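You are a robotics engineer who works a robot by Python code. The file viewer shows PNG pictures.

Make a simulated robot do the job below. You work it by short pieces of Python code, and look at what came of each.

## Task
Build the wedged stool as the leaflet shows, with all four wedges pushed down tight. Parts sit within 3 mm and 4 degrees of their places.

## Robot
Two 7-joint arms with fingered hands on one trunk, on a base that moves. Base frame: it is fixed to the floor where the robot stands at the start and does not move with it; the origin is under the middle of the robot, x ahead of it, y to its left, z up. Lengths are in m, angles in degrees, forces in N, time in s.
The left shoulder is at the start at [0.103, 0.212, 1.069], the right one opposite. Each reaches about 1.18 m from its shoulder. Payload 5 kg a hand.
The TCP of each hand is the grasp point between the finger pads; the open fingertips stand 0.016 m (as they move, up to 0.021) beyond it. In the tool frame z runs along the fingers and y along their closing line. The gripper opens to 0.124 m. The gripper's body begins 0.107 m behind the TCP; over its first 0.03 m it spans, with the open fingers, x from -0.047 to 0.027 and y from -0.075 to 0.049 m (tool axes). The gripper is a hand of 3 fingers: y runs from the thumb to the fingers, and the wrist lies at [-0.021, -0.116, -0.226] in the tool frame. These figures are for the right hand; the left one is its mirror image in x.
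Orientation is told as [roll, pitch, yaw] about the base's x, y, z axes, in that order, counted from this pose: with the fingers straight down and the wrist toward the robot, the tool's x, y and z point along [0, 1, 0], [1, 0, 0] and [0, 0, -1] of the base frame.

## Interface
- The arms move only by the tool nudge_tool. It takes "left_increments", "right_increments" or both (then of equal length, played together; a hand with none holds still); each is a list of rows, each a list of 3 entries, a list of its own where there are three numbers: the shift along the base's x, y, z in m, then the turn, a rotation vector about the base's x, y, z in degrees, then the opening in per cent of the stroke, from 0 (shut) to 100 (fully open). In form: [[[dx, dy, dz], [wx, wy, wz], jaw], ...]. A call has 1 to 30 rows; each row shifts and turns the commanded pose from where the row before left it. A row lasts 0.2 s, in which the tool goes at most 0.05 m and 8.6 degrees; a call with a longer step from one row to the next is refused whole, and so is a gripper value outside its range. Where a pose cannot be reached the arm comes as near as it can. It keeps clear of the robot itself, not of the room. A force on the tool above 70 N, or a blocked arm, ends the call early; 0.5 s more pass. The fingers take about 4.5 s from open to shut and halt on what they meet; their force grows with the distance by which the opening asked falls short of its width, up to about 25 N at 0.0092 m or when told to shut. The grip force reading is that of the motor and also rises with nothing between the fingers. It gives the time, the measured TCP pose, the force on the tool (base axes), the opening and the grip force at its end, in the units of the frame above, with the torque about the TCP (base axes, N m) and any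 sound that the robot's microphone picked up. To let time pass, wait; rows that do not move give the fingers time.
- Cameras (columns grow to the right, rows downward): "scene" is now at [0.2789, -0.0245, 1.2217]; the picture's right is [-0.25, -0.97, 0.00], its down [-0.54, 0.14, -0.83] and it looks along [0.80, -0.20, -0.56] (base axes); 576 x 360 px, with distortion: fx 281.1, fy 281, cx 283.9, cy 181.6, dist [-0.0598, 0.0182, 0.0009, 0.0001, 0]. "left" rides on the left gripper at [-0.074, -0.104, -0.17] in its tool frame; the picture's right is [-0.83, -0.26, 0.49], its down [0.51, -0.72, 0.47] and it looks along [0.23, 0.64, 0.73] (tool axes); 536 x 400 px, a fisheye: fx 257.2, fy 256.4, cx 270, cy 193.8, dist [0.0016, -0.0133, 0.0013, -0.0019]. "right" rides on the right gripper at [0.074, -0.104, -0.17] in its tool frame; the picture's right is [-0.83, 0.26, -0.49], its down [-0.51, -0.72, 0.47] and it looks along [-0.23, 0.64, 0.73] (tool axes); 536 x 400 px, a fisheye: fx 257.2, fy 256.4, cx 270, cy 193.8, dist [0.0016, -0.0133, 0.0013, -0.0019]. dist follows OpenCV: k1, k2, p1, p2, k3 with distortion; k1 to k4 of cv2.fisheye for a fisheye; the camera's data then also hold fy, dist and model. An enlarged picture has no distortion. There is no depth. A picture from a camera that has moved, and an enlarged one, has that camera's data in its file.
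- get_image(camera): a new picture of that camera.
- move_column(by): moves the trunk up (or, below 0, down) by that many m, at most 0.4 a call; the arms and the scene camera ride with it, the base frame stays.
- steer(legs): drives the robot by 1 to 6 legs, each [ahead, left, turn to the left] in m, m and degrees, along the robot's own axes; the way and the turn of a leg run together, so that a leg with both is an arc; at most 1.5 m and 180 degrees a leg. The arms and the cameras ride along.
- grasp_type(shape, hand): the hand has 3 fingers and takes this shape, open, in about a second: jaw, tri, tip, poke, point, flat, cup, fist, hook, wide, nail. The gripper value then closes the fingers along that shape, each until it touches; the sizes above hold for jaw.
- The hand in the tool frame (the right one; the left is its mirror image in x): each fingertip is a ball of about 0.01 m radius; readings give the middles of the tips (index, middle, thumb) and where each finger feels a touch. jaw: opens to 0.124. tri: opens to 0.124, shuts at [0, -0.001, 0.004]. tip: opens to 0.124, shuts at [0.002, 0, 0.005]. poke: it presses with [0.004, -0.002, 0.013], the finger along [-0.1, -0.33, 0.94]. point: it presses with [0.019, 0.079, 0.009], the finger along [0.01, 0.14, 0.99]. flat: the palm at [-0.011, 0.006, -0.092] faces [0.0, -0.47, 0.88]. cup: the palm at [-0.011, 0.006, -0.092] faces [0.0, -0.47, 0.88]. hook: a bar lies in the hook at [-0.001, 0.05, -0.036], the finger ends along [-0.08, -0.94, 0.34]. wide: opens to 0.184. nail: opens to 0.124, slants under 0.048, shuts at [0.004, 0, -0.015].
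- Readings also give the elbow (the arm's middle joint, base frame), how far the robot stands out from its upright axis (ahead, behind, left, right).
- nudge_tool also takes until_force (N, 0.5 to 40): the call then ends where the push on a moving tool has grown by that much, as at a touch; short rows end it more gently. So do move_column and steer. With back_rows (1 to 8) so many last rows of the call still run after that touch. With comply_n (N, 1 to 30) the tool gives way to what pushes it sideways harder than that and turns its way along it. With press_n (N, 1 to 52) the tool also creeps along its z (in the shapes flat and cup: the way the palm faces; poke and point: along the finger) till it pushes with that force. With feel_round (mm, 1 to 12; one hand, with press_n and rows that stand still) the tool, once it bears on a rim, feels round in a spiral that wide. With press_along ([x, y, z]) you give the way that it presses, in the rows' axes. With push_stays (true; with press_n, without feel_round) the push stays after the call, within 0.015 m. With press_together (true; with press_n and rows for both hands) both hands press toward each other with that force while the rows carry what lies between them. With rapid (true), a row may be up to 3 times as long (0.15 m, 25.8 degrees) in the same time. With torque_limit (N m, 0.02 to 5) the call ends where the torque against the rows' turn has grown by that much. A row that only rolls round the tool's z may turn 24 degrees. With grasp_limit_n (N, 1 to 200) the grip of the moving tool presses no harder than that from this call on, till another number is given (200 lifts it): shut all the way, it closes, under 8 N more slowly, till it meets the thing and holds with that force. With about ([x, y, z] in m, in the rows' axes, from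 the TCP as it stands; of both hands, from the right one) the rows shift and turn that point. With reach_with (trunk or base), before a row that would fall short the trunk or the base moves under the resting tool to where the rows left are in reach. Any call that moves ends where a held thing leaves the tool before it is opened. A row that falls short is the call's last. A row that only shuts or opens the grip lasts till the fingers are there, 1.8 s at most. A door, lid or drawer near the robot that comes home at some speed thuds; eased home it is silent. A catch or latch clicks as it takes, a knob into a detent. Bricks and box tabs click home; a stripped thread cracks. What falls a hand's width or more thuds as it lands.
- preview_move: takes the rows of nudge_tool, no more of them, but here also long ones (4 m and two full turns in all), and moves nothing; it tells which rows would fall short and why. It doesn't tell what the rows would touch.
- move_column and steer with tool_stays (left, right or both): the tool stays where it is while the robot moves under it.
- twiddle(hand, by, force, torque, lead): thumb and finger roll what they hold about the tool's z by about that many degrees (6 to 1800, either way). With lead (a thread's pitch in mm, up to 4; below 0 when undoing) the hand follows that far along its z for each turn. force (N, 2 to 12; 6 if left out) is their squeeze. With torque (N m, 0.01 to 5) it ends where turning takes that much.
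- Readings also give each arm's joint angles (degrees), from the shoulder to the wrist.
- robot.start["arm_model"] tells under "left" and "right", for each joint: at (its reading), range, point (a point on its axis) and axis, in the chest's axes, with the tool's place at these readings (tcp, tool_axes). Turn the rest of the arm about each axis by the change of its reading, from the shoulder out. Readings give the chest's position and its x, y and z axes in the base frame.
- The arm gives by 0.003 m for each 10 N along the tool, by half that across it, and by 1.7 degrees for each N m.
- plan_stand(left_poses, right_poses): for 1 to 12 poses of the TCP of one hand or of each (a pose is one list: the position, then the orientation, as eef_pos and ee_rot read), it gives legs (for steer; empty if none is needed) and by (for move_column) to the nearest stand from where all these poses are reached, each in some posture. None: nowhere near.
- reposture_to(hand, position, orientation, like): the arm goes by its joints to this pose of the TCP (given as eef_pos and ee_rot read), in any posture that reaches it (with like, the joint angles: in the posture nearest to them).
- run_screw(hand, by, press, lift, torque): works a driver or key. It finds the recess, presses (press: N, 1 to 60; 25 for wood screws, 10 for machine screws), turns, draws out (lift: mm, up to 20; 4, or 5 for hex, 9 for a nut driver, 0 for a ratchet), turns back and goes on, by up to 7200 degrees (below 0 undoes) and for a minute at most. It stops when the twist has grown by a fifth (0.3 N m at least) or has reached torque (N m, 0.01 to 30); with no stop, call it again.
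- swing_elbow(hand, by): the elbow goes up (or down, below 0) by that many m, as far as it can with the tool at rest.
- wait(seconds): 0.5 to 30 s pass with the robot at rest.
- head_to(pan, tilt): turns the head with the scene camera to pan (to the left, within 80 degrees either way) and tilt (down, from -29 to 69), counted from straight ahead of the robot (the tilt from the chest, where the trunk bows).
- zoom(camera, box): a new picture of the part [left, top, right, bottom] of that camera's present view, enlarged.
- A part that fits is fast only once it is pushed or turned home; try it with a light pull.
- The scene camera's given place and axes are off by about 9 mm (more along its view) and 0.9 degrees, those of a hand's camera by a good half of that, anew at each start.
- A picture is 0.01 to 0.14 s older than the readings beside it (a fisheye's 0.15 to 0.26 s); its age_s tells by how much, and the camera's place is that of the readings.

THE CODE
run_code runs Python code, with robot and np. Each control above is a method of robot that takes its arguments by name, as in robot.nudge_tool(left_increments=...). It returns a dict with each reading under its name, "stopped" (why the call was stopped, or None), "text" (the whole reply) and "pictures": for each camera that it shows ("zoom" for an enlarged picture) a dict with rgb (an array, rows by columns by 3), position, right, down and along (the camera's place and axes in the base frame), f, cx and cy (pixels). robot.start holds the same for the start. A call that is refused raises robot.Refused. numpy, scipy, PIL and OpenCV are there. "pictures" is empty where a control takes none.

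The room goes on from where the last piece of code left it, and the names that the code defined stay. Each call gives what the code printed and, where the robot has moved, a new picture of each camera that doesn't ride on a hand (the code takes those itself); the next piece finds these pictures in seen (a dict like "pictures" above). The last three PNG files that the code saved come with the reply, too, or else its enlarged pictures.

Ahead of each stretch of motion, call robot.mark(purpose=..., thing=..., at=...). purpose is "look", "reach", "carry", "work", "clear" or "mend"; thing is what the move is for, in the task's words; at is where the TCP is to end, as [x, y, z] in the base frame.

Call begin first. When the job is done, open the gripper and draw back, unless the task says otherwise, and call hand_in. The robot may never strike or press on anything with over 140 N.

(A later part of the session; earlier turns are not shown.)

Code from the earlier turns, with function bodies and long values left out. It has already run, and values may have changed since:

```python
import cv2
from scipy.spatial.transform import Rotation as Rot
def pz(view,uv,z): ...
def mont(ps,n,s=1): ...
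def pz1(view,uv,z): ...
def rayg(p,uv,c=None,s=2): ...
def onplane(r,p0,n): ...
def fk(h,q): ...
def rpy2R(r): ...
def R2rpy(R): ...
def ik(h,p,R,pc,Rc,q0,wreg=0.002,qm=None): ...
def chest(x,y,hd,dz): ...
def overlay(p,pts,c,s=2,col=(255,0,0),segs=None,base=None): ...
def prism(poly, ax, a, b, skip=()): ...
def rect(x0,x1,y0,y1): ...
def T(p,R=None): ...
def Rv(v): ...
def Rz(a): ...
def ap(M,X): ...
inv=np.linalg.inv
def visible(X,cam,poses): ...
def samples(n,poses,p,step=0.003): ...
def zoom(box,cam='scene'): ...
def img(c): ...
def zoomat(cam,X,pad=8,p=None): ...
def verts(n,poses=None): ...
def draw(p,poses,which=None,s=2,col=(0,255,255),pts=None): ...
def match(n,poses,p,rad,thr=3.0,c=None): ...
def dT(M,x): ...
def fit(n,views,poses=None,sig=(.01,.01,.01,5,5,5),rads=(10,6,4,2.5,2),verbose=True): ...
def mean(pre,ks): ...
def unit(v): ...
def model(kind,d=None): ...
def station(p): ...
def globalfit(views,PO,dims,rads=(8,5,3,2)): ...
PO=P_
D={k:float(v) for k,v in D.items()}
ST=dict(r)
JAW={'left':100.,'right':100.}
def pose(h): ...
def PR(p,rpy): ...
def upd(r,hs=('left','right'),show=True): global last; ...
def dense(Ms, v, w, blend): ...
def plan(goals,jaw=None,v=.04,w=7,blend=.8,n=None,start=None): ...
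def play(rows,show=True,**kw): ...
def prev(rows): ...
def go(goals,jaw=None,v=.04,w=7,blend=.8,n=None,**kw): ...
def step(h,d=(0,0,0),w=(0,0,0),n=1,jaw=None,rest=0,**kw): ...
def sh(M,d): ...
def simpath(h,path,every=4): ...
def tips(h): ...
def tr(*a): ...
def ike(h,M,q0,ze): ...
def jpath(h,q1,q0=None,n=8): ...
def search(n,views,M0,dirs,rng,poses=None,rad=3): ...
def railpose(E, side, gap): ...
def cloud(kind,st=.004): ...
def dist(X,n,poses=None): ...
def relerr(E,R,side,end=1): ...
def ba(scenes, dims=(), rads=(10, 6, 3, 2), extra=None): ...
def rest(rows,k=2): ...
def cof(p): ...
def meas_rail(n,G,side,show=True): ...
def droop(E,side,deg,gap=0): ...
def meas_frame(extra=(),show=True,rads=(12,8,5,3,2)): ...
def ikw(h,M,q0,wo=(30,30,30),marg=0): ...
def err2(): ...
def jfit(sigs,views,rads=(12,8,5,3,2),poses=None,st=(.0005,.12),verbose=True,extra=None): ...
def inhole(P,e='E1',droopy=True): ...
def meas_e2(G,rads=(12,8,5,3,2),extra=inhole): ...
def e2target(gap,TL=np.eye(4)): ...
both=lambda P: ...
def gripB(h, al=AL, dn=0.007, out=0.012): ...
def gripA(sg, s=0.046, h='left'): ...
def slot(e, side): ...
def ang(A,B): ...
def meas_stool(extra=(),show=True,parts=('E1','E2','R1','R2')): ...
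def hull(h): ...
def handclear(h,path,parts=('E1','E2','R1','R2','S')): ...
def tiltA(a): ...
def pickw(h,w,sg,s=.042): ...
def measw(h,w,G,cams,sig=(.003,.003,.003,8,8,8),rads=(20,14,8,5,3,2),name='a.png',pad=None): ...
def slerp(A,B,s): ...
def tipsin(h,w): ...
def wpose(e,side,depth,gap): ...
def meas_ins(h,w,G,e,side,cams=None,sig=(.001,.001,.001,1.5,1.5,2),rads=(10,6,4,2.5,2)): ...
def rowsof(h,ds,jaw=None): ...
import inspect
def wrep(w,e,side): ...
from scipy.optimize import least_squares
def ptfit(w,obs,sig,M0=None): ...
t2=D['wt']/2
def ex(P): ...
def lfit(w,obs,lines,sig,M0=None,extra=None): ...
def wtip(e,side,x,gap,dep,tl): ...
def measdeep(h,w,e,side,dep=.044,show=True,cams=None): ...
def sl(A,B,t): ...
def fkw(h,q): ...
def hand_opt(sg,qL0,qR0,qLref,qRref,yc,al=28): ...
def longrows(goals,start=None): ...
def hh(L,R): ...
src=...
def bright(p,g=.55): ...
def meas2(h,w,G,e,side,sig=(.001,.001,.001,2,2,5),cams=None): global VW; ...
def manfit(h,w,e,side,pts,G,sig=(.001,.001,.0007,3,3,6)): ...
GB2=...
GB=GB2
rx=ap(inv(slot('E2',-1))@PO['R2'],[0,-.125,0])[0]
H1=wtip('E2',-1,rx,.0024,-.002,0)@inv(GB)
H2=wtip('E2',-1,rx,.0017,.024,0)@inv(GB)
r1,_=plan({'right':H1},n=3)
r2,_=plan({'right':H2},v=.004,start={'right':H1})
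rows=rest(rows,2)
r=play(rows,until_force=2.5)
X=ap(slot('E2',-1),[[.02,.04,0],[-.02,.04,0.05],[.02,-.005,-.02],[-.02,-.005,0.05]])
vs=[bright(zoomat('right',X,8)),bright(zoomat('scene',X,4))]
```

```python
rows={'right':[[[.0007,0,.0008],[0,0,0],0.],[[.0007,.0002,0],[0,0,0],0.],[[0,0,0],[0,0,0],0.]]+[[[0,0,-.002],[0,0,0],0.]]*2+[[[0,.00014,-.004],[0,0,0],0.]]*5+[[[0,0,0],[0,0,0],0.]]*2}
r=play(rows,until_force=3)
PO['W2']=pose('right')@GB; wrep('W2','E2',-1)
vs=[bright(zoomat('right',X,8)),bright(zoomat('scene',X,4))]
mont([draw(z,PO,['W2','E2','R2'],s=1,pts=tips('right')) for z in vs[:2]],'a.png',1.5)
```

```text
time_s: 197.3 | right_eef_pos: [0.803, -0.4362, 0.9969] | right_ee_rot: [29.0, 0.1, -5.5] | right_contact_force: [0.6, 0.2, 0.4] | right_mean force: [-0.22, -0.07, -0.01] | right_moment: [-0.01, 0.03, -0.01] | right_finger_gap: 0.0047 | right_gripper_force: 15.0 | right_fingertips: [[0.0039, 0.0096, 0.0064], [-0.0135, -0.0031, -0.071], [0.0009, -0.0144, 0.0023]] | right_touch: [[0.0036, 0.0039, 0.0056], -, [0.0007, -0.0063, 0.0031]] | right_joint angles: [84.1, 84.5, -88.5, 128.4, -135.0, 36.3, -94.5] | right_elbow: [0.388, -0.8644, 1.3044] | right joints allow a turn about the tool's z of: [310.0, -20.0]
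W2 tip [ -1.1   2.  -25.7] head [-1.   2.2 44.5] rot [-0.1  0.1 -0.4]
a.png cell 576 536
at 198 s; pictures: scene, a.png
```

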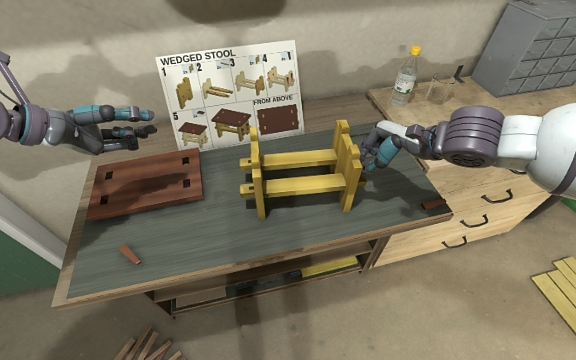

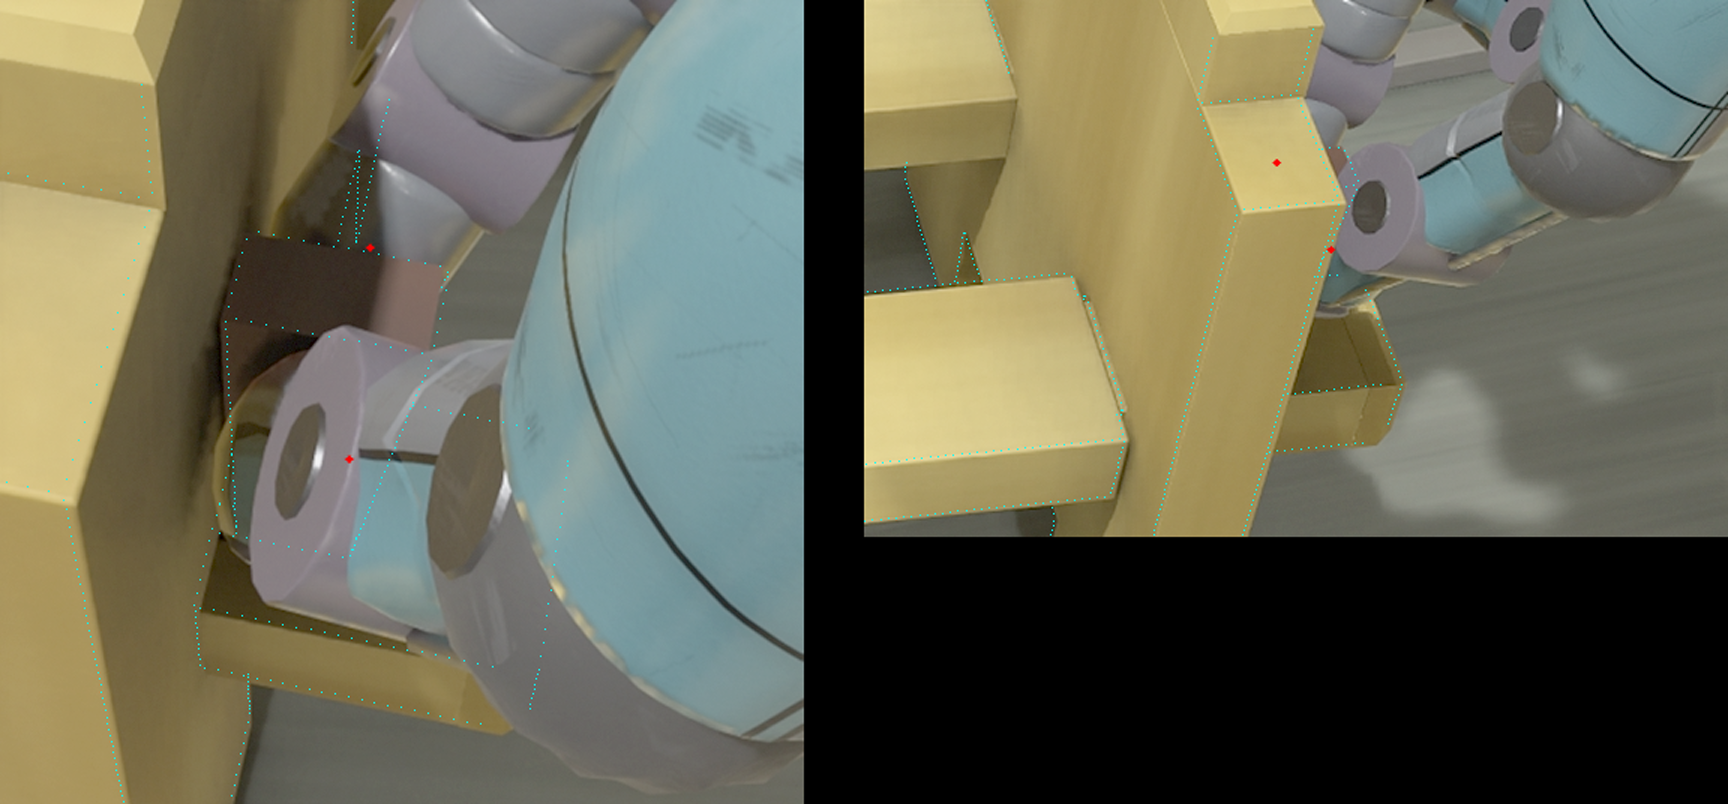

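```python
robot.mark(purpose='work',thing='wedge',at=[.8015,-.435,.991])
rows={'right':[[[0,.0004,-.004],[0,0,0],0.],[[0,0,0],[0,0,0],11.]]+[[[-.0005,0,d],[-2,0,0],11.] for d in (.007,.007)]}
r=play(rest(rows,2))
vs=measdeep('right','W2','E2',-1,dep=.038)
```

```text
time_s: 200.3 | right_eef_pos: [0.8015, -0.4352, 1.0056] | right_ee_rot: [25.0, -0.4, -5.1] | right_contact_force: [0.9, -1.0, -0.6] | right_mean force: [0.44, -0.39, -0.01] | right_moment: [0.0, -0.01, -0.01] | right_finger_gap: 0.0135 | right_gripper_force: 0.0 | right_fingertips: [[0.0026, 0.0174, 0.007], [-0.013, -0.005, -0.057], [0.0002, -0.0173, 0.0023]] | right_joint angles: [85.2, 84.0, -87.4, 129.8, -134.4, 41.6, -96.4] | right_elbow: [0.392, -0.8609, 1.3017] | right joints allow a turn about the tool's z of: [310.0, -20.0]
E2 d mm [-1.4  0.1  0.1] deg [0.24 0.01 0.  ] [91, 156, 297, 325]
R2 d mm [-1.  -0.3 -0.2] deg [0.03 0.01 0.09] [15, 88, 103, 243]
med 0.25
W2 d mm [ 0.  -0.   0.4] deg [-0.08 -0.2   0.06] [22, 21]
E2 d mm [-0.3  0.2  0.1] deg [0.02 0.01 0.  ] [89, 156, 297, 324]
R2 d mm [-0.1  0.1 -0.1] deg [ 0.01  0.01 -0.  ] [14, 88, 103, 242]
med 0.25
W2 tip [ -0.6   0.4 -37.7] head [-0.3  0.2 32.4] rot [0.1 0.2 0.1]
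cam corr [-0.2  0.6  1. ] [0.11 0.03 0.05] tips in slot frame [[-19.8  14.   42.1]
 [ 15.1  15.4  45.1]]
slot outer [-0.371  15.8909 -1.2686]
a.png cell 576 536
at 200 s; pictures: scene, a.png
```

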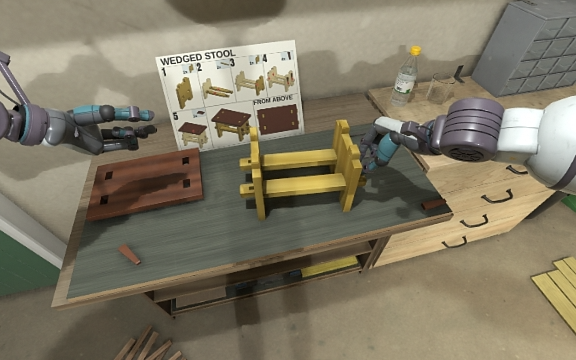

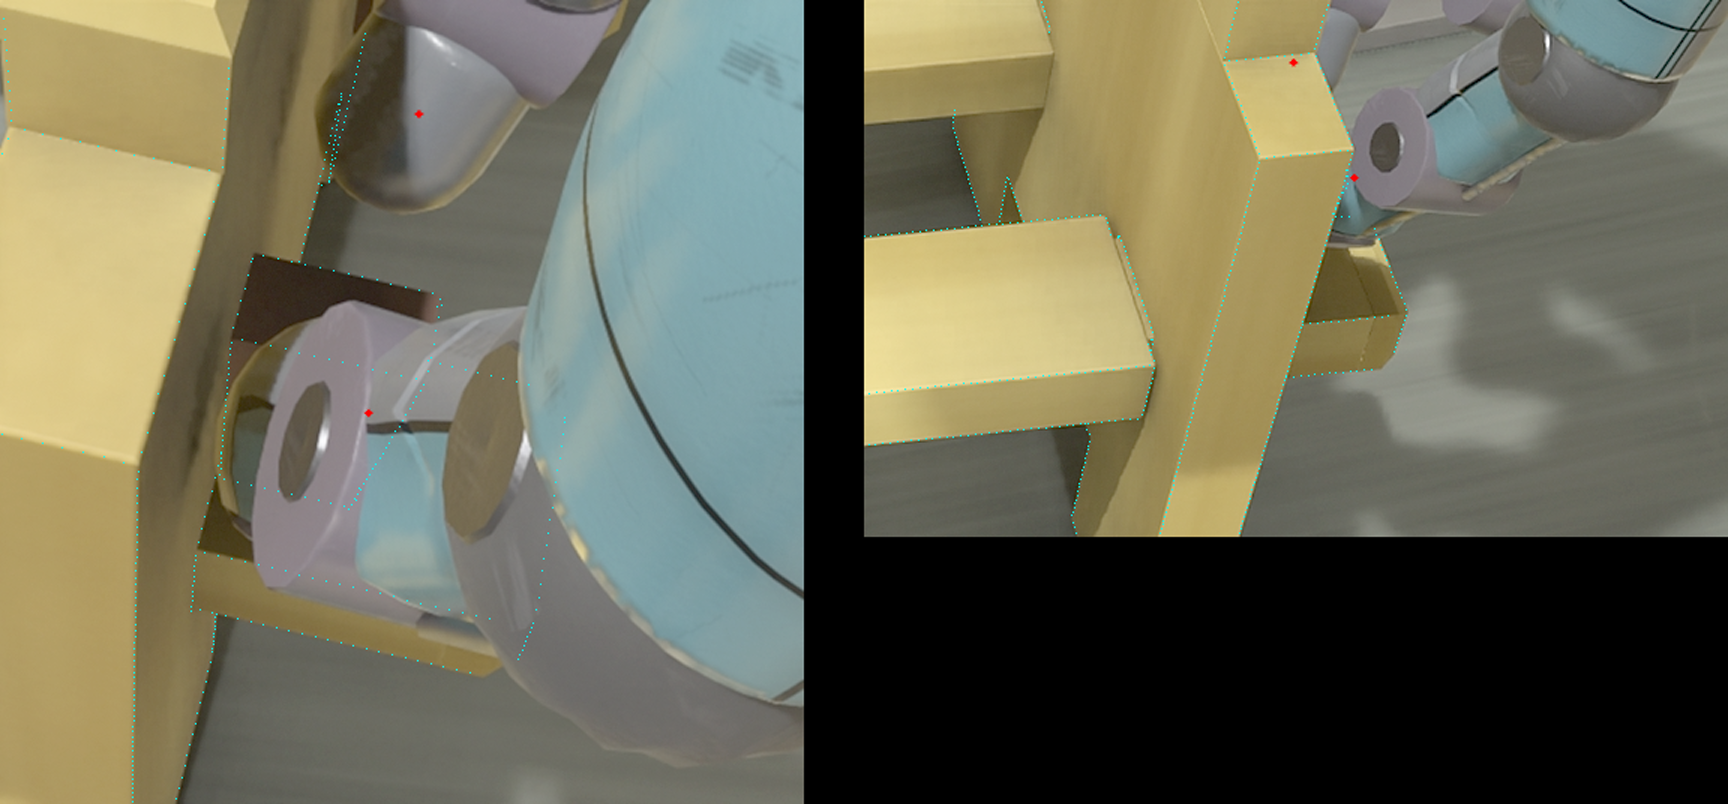

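```python
r=play({'right':[[[-.0025,.0015,0],[0,0,0],0.],[[0,0,0],[0,0,0],0.],[[0,0,-.002],[0,0,0],0.]]},grasp_limit_n=200)
r=step('right',n=9,press_n=30,press_along=[0,.1,-1])
print((ap(inv(slot('E2',-1)),tips('right')[[0,2]])*1000).round(1),[ap(inv(slot('E2',-1))@pose('right'),t)*1000 for t in ST['right_touch'] if t is not None])
vs=[bright(zoomat('right',X,8)),bright(zoomat('scene',X,4))]
mont([draw(z,PO,['E2','R2'],s=1,pts=tips('right')) for z in vs],'b.png',1.5)
vs=meas_stool(show=False)
```

```text
time_s: 201.4 | right_eef_pos: [0.8004, -0.4325, 1.0046] | right_ee_rot: [25.0, -0.3, -5.0] | right_contact_force: [0.1, -0.4, 0.5] | right_moment: [-0.02, 0.02, 0.0] | right_finger_gap: 0.0 | right_gripper_force: 3.3 | right_fingertips: [[0.0045, 0.0072, 0.0063], [-0.0123, -0.0046, -0.0569], [-0.0001, -0.0108, 0.0044]] | right_joint angles: [85.0, 84.0, -87.4, 130.0, -134.8, 41.6, -96.0] | right_elbow: [0.39, -0.861, 1.3085] | right joints allow a turn about the tool's z of: [310.0, -20.0]
time_s: 203.4 | right_eef_pos: [0.8009, -0.431, 0.9878] | right_ee_rot: [25.6, -1.1, -5.0] | right_contact_force: [3.3, -4.8, 29.8] | right_mean force: [1.72, -2.0, 15.79] | right_moment: [0.14, -0.06, -0.01] | right_finger_gap: 0.0 | right_gripper_force: 5.3 | right_fingertips: [[0.0037, 0.0032, 0.005], [-0.0137, -0.0042, -0.0622], [0.0002, -0.0121, 0.0042]] | right_touch: [[0.0022, 0.0007, 0.0093], -, -] | right_joint angles: [82.6, 83.1, -87.7, 129.0, -139.0, 39.6, -93.4] | right_elbow: [0.3966, -0.862, 1.3008] | right joints allow a turn about the tool's z of: [310.0, -20.0]
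[[-5.1  8.5 26.6]
 [10.4 10.8 25.5]] [array([-2.7251,  7.7644, 22.014 ])]
b.png cell 576 536
E1 d mm [ 0.5  0.2 -0. ] deg [ 0.03 -0.01 -0.21] [332, 111]
E2 d mm [ 1.4 -0.5 -0.3] deg [-0.49 -0.05 -0.11] [59, 323]
R1 d mm [ 0.2  0.4 -0. ] deg [ 0.01 -0.01 -0.1 ] [267, 214]
R2 d mm [ 1.3 -0.2  0.5] deg [-0.01 -0.11 -0.27] [249, 247]
med 0.18
tips in E2 [  0.  -56.   -0.5] [ -0.4 -55.8  -0.5] rot [ 0.57  0.   -0.26] E2 [ 0.846  -0.4097  0.87  ] [-0.56  0.01 -0.73]
E1 [ 0.8495 -0.1882  0.87  ] [-0.01 -0.   -1.32] (array([  0.5, -55.5,  -0. ]), array([-0.01, -0.04,  0.46])) (array([  0.1, -54.7,   0. ]), array([-0.02, -0.01,  0.32]))
span 0.2197265966665453
at 203 s; pictures: scene, b.png
```

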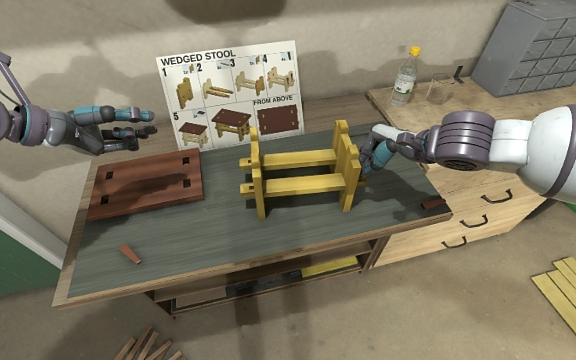

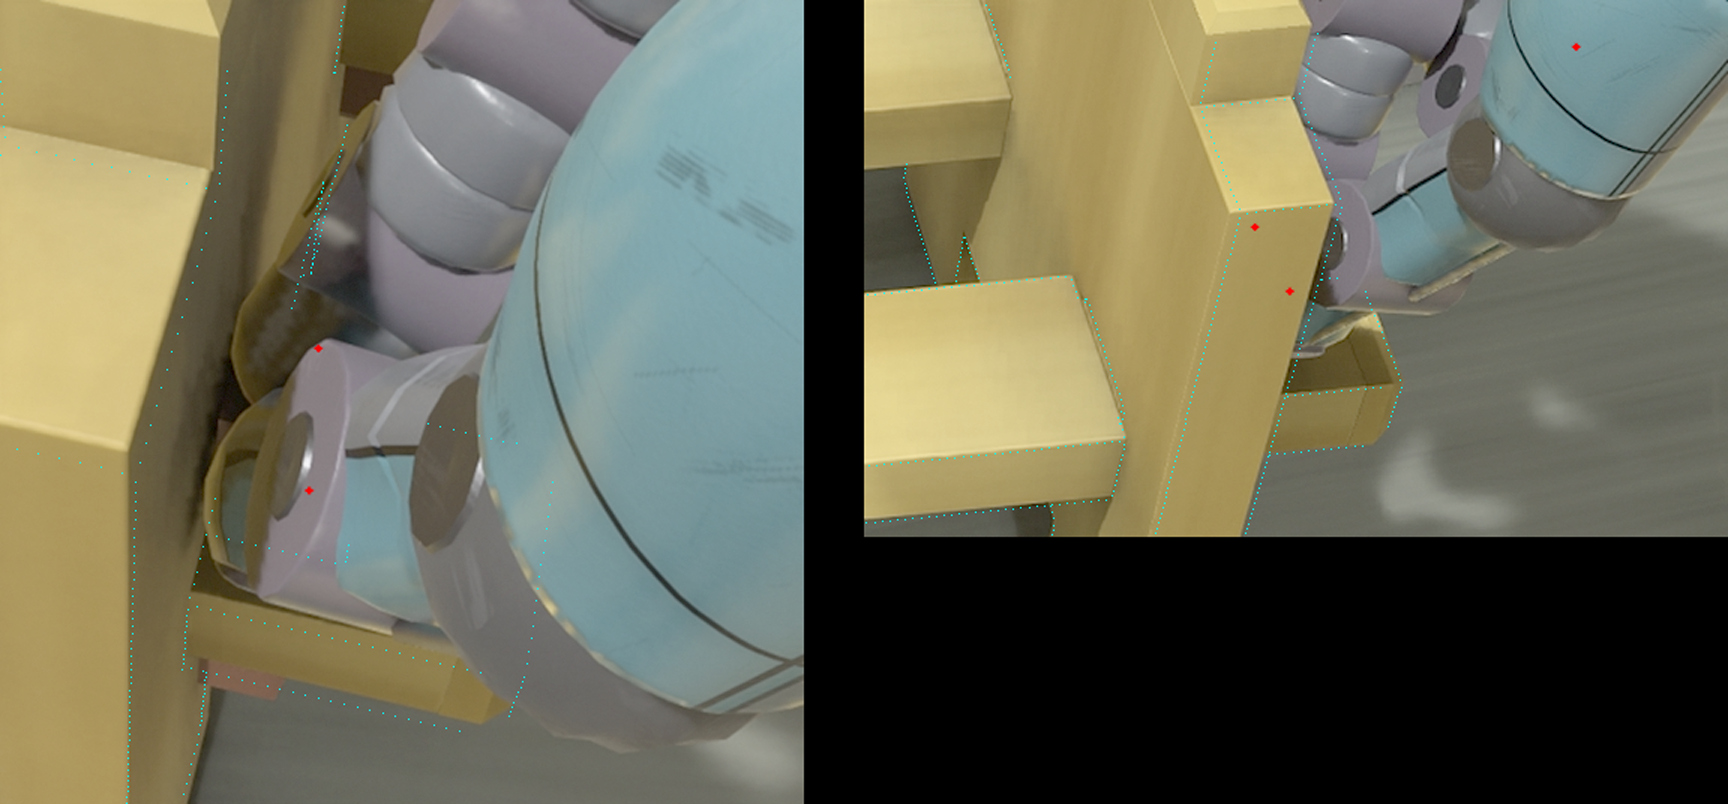

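```python
r=robot.get_image(camera='right'); print(r['text'][:600])
vs=[zoomat('right',verts('E2'),5),zoomat('scene',verts('E2'),5)]
Xa=ap(slot('E2',1),[[.02,.03,0],[-.02,.03,0.03],[.02,-.005,-.06],[-.02,-.005,0.03]]); Xb=ap(slot('E2',-1),[[.02,.04,0],[.02,-.005,-.06],[0,-.005,0.0]])
vs=[bright(zoomat('right',Xa,6),.45),bright(zoomat('right',Xb,6))]+vs
PO.update(jfit({'E2':(.001,.001,.0002,.3,.05,.3),'R1':(.001,.001,.0005,.3,.3,.3),'R2':(.001,.001,.0005,.3,.3,.3)},vs,rads=(16,12,8,5,3,2),st=(.002,.3)))
PO['W2']=wtip('E2',-1,0,0,.048,0); PO['W3']=wtip('E2',1,0,0,.046,0)
print(vs[0]['dc'])
pt=lambda w:ap(PO[w],[[t2,0,-.0701],[t2,.0101,-.0701]])
mont([draw(vs[0],PO,['E2','R1'],s=1,pts=pt('W3')),draw(vs[1],PO,['E2','R2'],s=1,pts=pt('W2'))],'a.png',1.5)
```

```text
taken
E2 d mm [-0.1  0.2  0.1] deg [ 0.04  0.01 -0.02] [68, 59, 299, 326]
R1 d mm [ 0.1 -0.  -0.2] deg [-0.    0.06 -0.02] [5, 134, 204]
R2 d mm [ 0.2 -0.2 -0.3] deg [0.13 0.02 0.11] [22, 112, 242]
med 0.21
[-0.0003  0.0011  0.0006  0.0027 -0.001   0.0012]
a.png cell 536 536
at 203 s; pictures: a.png
```

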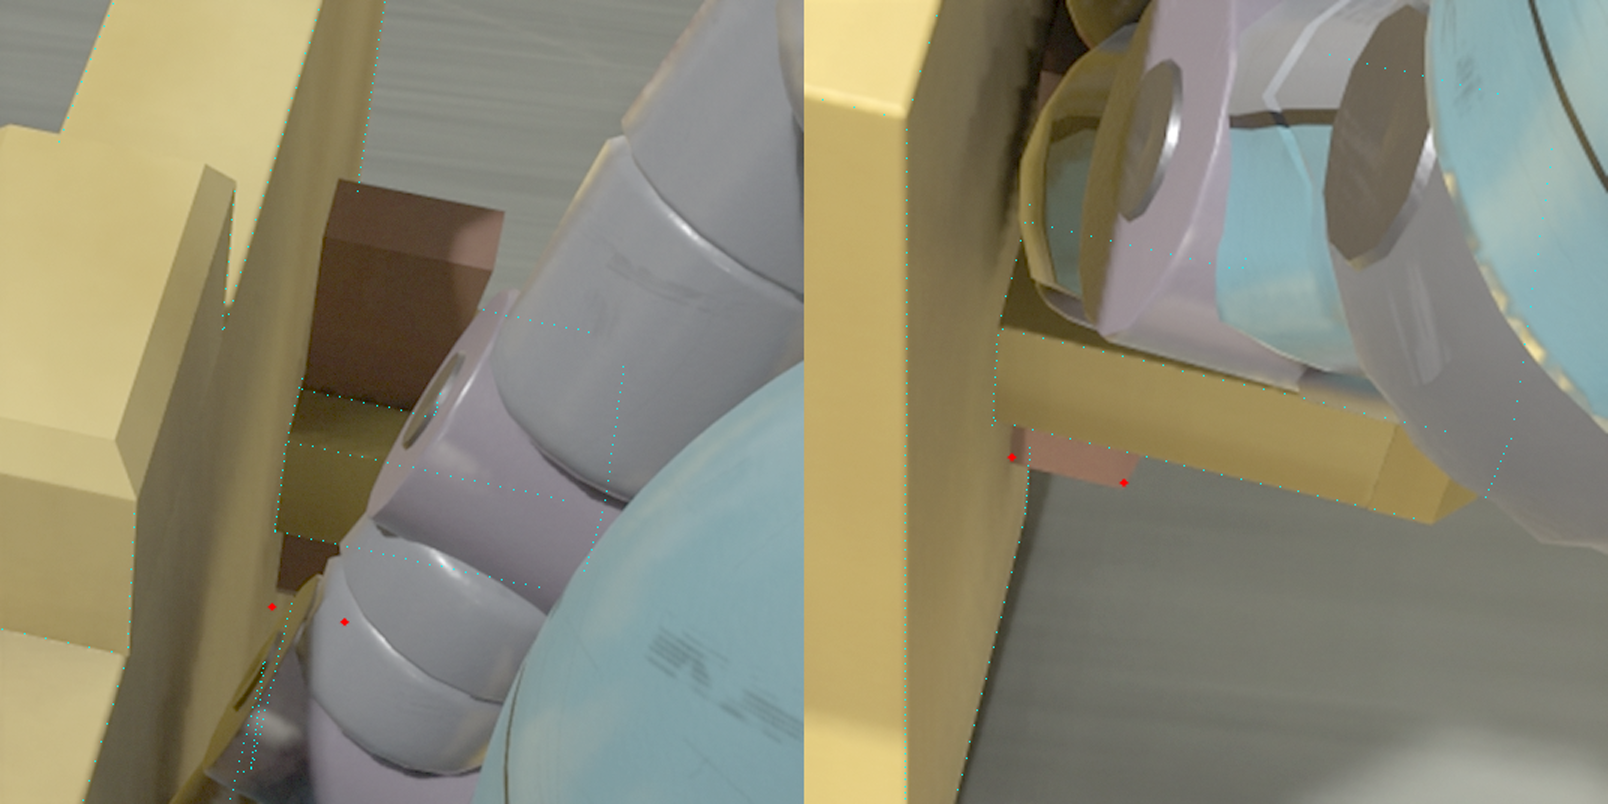

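```python
k=1/1.5
PO['W3']=lfit('W3',[(vs[0],[-t2,0,0],np.array([339,179])*k),(vs[0],[-t2,.0201,0],np.array([505,211])*k),(vs[0],[t2,.0201,0],np.array([494,270])*k),(vs[0],[t2,0,0],np.array([325,236])*k)],[],(.0004,.0003,.004,.3,1,2)); wrep('W3','E2',1)
PO['W2']=lfit('W2',[(vs[1],[t2,0,-.0701],np.array([1012-804,462])*k),(vs[1],[t2,.0101,-.0701],np.array([1122-804,488])*k)],[],(.0004,.0003,.004,.3,.2,2)); wrep('W2','E2',-1)
for rn,sd in (('R1',1),('R2',-1)): print(ap(inv(slot('E2',sd))@PO[rn],[0,-(D['rl']+D['s1']),.0087])*1000)
pts=ap(PO['E2'],[[.07,.009,.07],[.02,.009,.09],[.07,.03,.09]])
mont([bright(zoomat('scene',pts,3)),bright(zoomat('scene',ap(PO['E2'],[[-.07,.009,.07],[-.02,.009,.09],[-.07,.03,.09]]),3)),bright(zoom([205,100,260,145],'scene'),.8),bright(zoom([255,50,305,100],'scene'),.8)],'a.png',1.5)
```

```text
res [-1.2 -0.1  1.2  0.5  1.3 -0.2 -1.7 -0.1  0.7 -0.7  0.3  0.1 -0.2  0.1]
W3 tip [ -0.5   0.2 -44.9] head [-0.3  0.2 25.2] rot [-0.   0.2  0.3]
res [-0.5 -0.   0.5  0.   0.1 -0.1 -0.3 -0.1 -0.1 -0.2]
W2 tip [ -0.    0.1 -49.3] head [-0.   0.  20.8] rot [ 0.   0.  -0.3]
[-0.2998 16.7012 -0.8027]
[-0.3464 16.8088 -1.3021]
a.png cell 576 358
at 203 s; pictures: a.png
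```

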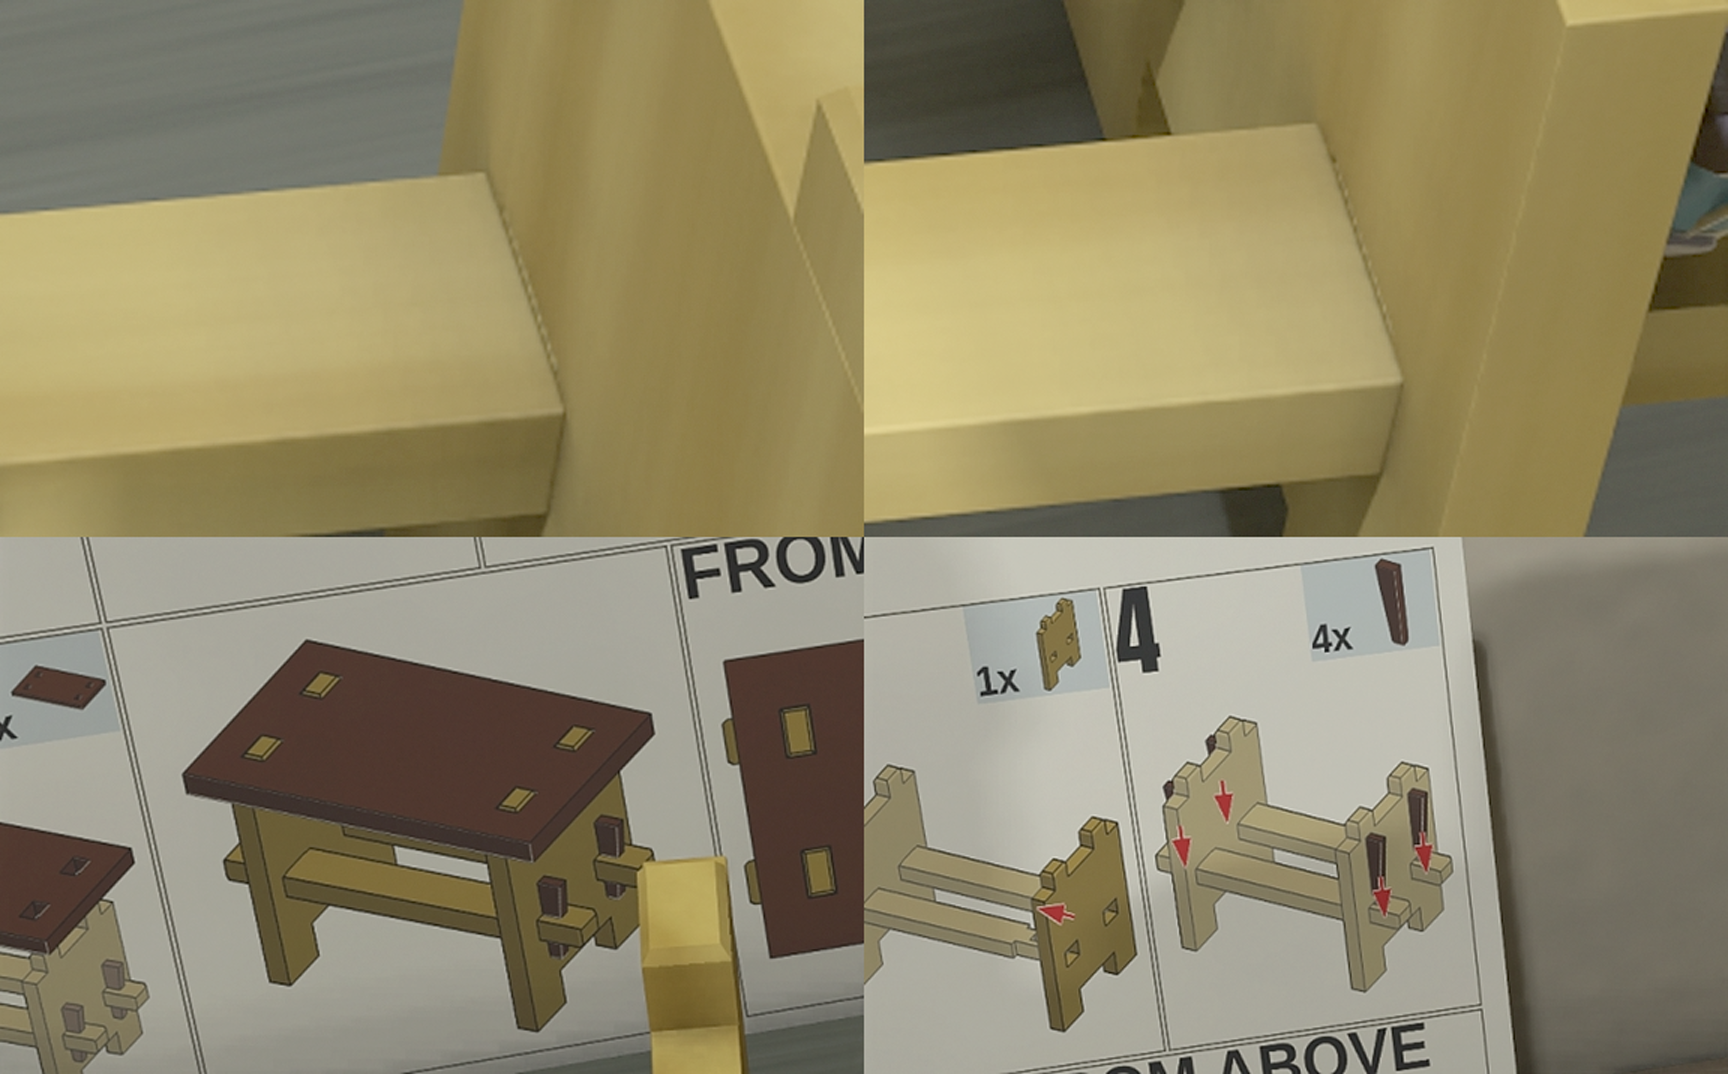

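```python
robot.mark(purpose='clear',thing='wedge',at=[.803,-.44,1.012])
r=play({'right':[[[0,-.002,.008],[0,0,0],0.],[[.001,-.004,.012],[0,0,0],0.],[[.001,-.004,.012],[0,0,0],0.],[[0,-.002,.006],[0,0,0],0.]]+[[[0,0,0],[0,0,0],0.]]*2})
def wviews(h,e):
    Xa=ap(slot(e,1),[[.02,.03,0],[-.02,.03,0.03],[.02,-.005,-.06],[-.02,-.005,0.03]]); Xb=ap(slot(e,-1),[[.02,.03,0],[-.02,.03,0.03],[.02,-.005,-.06],[-.02,-.005,0.03],[-.02,-.005,-.06]])
    vs=[bright(zoomat(h,Xa,6),.45),bright(zoomat(h,Xb,6)),zoomat(h,verts(e),5),zoomat('scene',verts(e),5)]
    PO.update(jfit({e:(.001,.001,.0002,.3,.05,.3),'R1':(.001,.001,.0005,.3,.3,.3),'R2':(.001,.001,.0005,.3,.3,.3)},vs,rads=(16,12,8,5,3,2),st=(.001,.2)))
    return vs
vs=wviews('right','E2')
PO['W2']=wtip('E2',-1,0,0,.048,0); PO['W3']=wtip('E2',1,0,0,.045,0)
mont([draw(vs[0],PO,['E2','R1','W3'],s=1,pts=pt('W3')),draw(vs[1],PO,['E2','R2','W2'],s=1,pts=pt('W2'))],'a.png',1.5)
```

```text
time_s: 205.0 | right_eef_pos: [0.8017, -0.4432, 1.0131] | right_ee_rot: [25.1, -0.5, -5.0] | right_contact_force: [-0.6, 1.1, 0.5] | right_mean force: [0.23, 0.13, 0.35] | right_moment: [0.01, -0.02, 0.03] | right_finger_gap: 0.0 | right_gripper_force: 3.3 | right_fingertips: [[0.0042, 0.0042, 0.0044], [-0.0131, -0.0034, -0.0569], [-0.001, -0.0124, 0.0039]] | right_joint angles: [84.3, 85.2, -85.7, 129.7, -132.7, 41.1, -98.2] | right_elbow: [0.3826, -0.8664, 1.3073] | right joints allow a turn about the tool's z of: [310.0, -20.0]
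E2 d mm [ 0.1 -0.4  0. ] deg [0.01 0.01 0.05] [82, 105, 311, 321]
R1 d mm [ 0.1 -0.3 -0.1] deg [-0.02  0.06  0.01] [21, 148, 204]
R2 d mm [-0.3  0.  -0.1] deg [-0.1   0.06  0.14] [34, 120, 242]
med 0.17
a.png cell 536 536
at 205 s; pictures: scene, a.png
```

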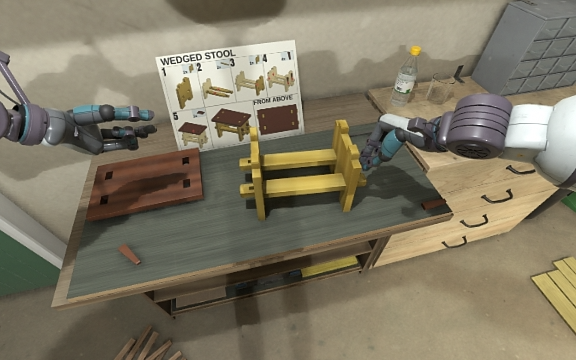

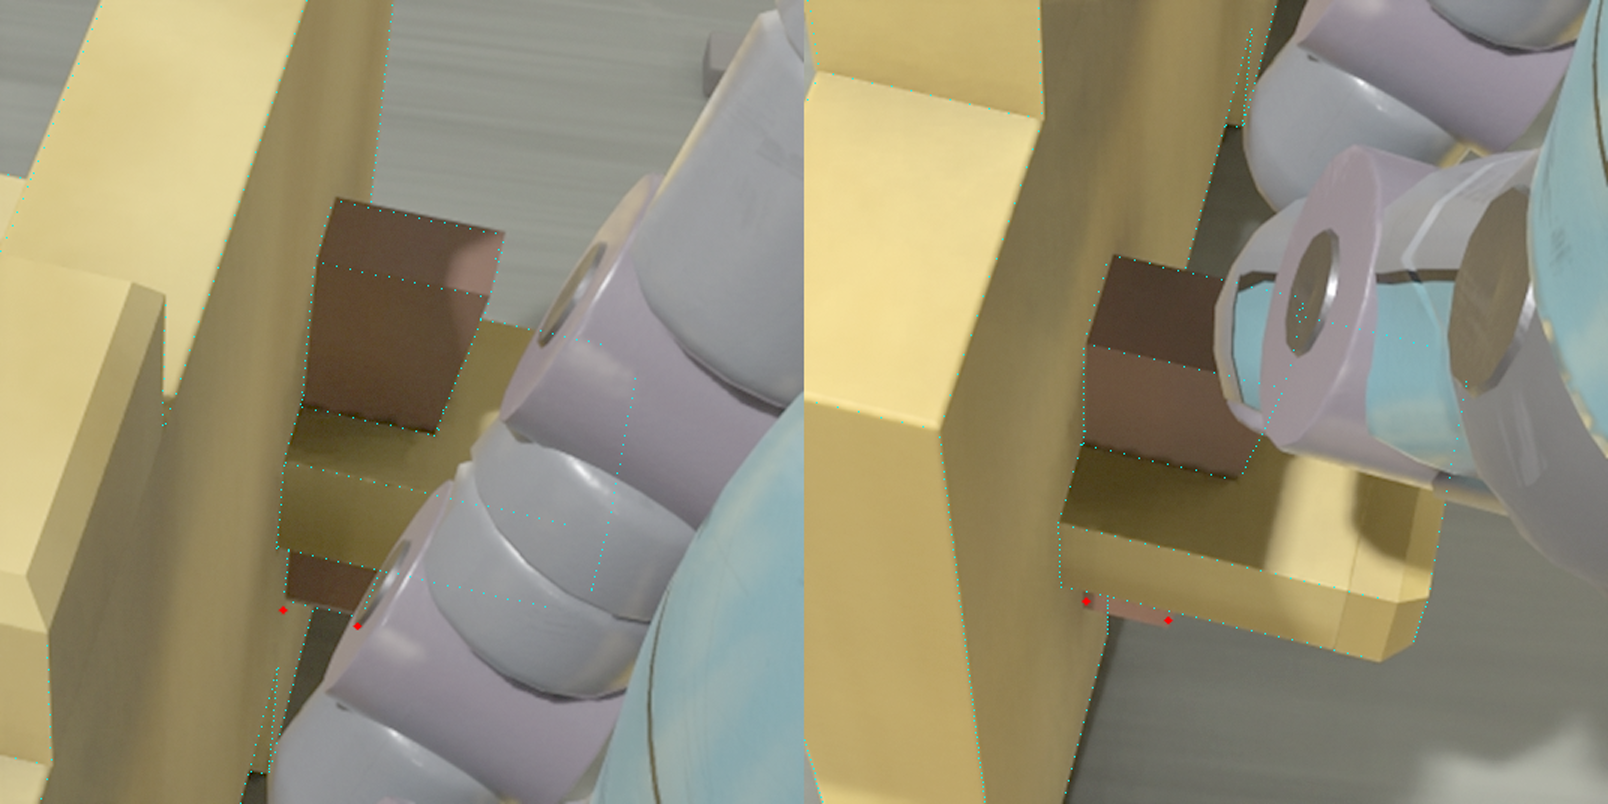

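```python
a=img('right'); b=img('left'); mont([a,b],'a.png',1.6)
```

```text
a.png cell 536 400
at 205 s; pictures: a.png
```

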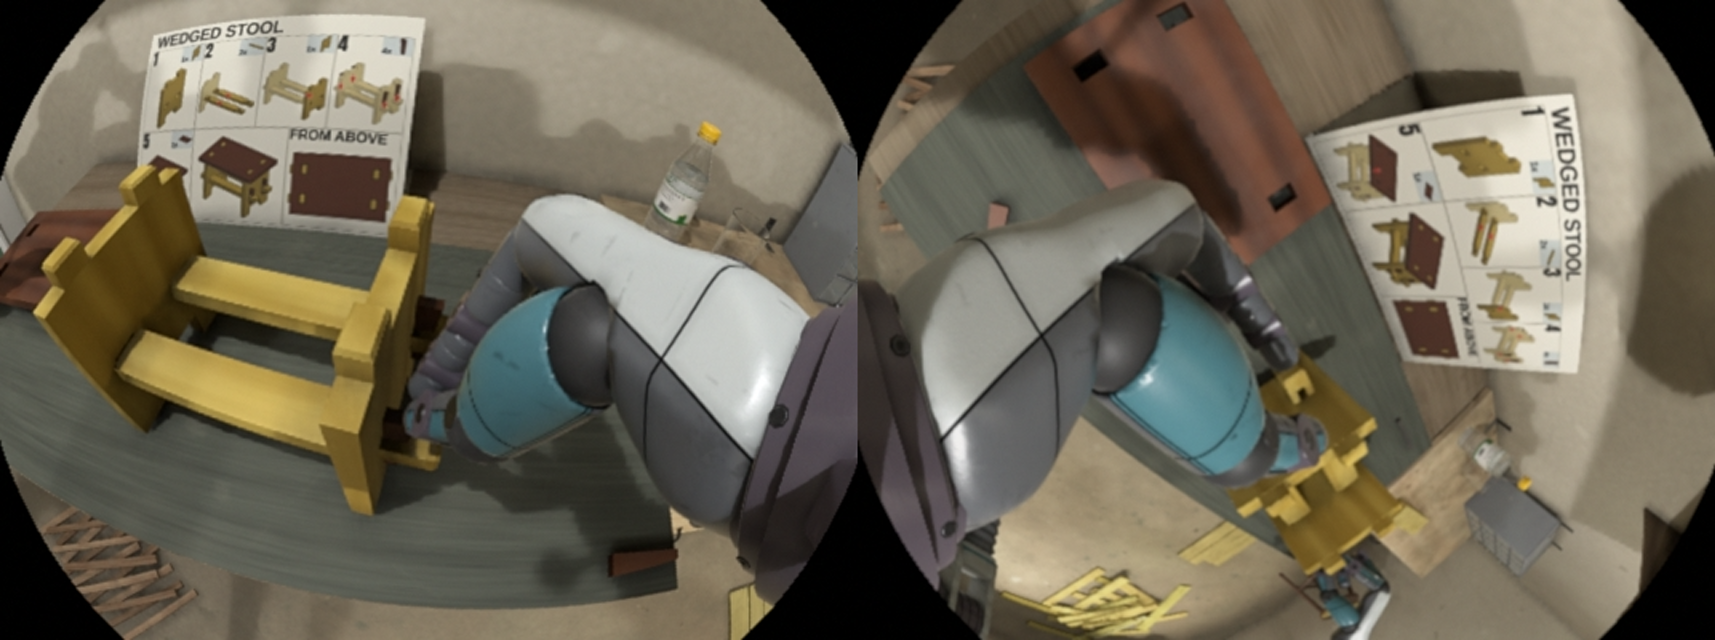

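```python
zl=zoom([119,82,177,140],'right'); 
from PIL import Image
Image.fromarray(cv2.resize(bright(zl,.7)['rgb'],None,fx=3,fy=3,interpolation=cv2.INTER_CUBIC)).save('a.png')
```

```text
at 205 s; pictures: a.png
```

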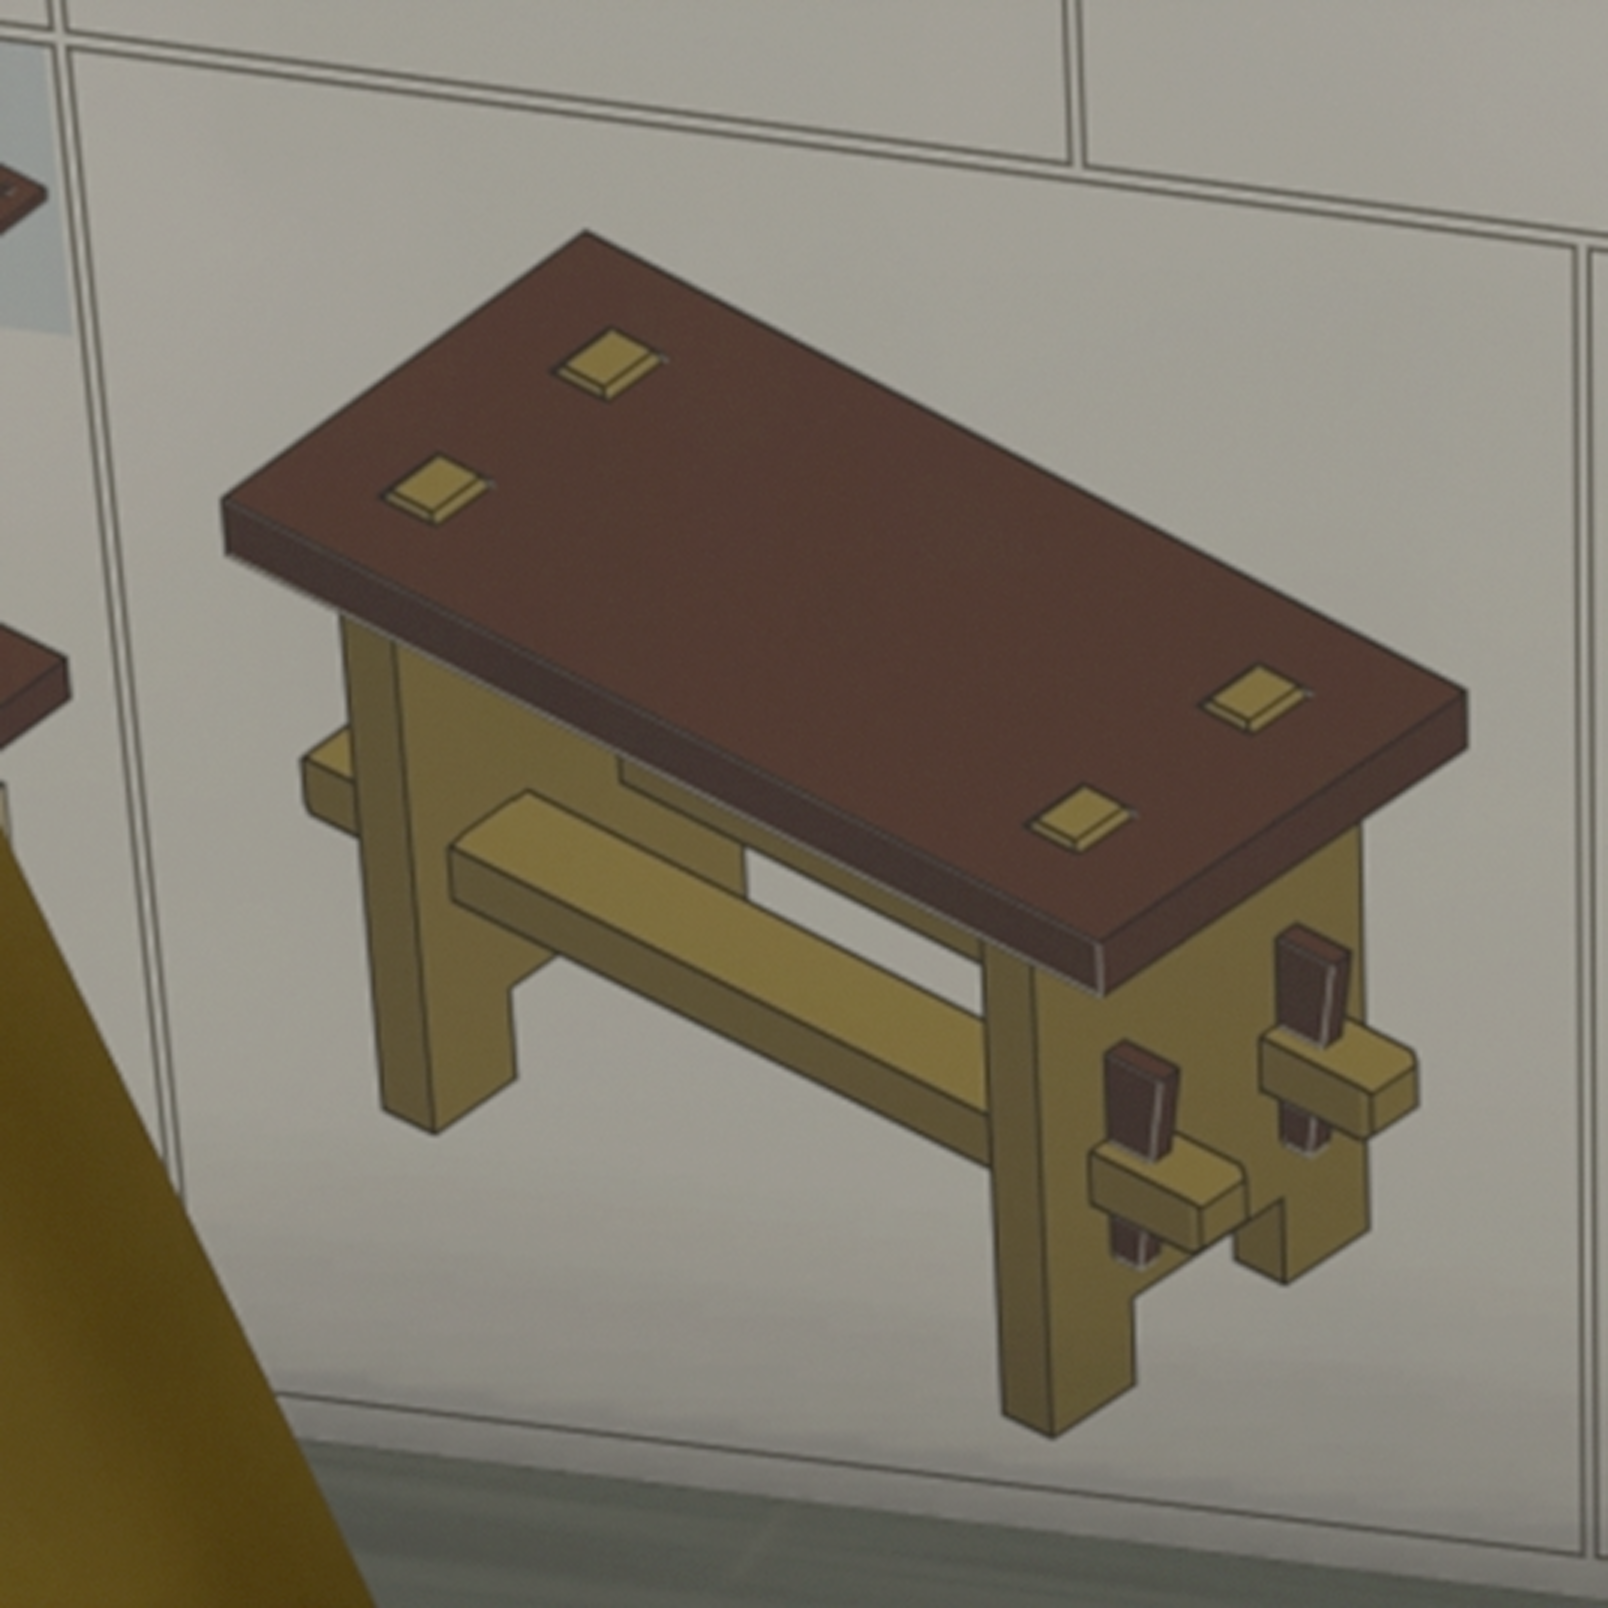

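```python
def dlt(t):
    yo=110+t/2; yi=110-t/2
    P=[((-95,150,170+t),(222,498)),((-95,150,170),(226,554)),((95,150,170+t),(586,231)),((95,-150,170+t),(1466,691)),((95,-150,170),(1467,747)),((-95,-150,170+t),(1100,941)),((-95,-150,170),(1102,995)),
       ((-85,yo,0),(383,1109)),((-85,yi,0),(435,1134)),((-40,yi,0),(517,1079)),((-40,yi,30),(511,990)),((-85,-yi,0),(1003,1413)),((-85,-yo,0),(1054,1438)),((-40,-yo,0),(1135,1385)),((-40,-yo,30),(1132,1298)),((40,-yo,0),(1286,1284)),((40,-yo,30),(1283,1197)),((85,-yo,0),(1370,1229))]
    A=[]
    for X,(u,v) in P:
        X=np.r_[np.array(X)/100,1]; u/=1000; v/=1000; A+= [np.r_[X,0,0,0,0,-u*X],np.r_[0,0,0,0,X,-v*X]]
    M=np.linalg.svd(np.array(A))[2][-1].reshape(3,4)
    pr=lambda X:(lambda q:q[:2]/q[2]*1000)(M@np.r_[np.array(X)/100,1])
    print(t,'rms',np.sqrt(np.mean([np.sum((pr(X)-uv)**2) for X,uv in P])))
    for nm,uv in [('headN',(1105,1054)),('baseN',(1110,1139)),('tipN',(1113,1257)),('railtopN',(1089,1153)),('railbotN',(1092,1205)),('headF',(1276,938)),('baseF',(1280,1026)),('tipF',(1281,1143)),('railtopF',(1260,1039)),('railbotF',(1262,1091))]:
        s=least_squares(lambda x:pr([x[0],-yo,x[1]])-uv,[0,80]); print('  ',nm,s.x.round(1))
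dlt(18); dlt(17.4)
vs4=[bright(zoomat('right',verts('W4'),14)),bright(zoomat('scene',verts('W4'),10))]
PO.update(jfit({'W4':(.003,.003,.0001,.05,.05,3)},vs4,rads=(14,8,5,3,2)))
mont([draw(z,PO,['W4'],s=1) for z in vs4],'a.png',1.3)
```

```text
18 rms 1.128296331648105
   headN [-49.9 116.7]
   baseN [-49.   87.7]
   tipN [-49.7  47.9]
   railtopN [-60.2  87.8]
   railbotN [-59.6  69.9]
   headF [ 39.9 116.8]
   baseF [40.8 87.3]
   tipF [39.8 48.5]
   railtopF [30.3 87.4]
   railbotF [30.6 69.9]
17.4 rms 1.425762339087057
   headN [-49.6 116.2]
   baseN [-48.7  87.3]
   tipN [-49.5  47.6]
   railtopN [-59.9  87.4]
   railbotN [-59.4  69.6]
   headF [ 40.2 116.4]
   baseF [41. 87.]
   tipF [39.9 48.3]
   railtopF [30.5 87.1]
   railbotF [30.8 69.7]
W4 d mm [-0.8 -0.   0. ] deg [ 0.    0.   -0.01] [88, 67]
med 0.14
a.png cell 576 536
at 205 s; pictures: a.png
```

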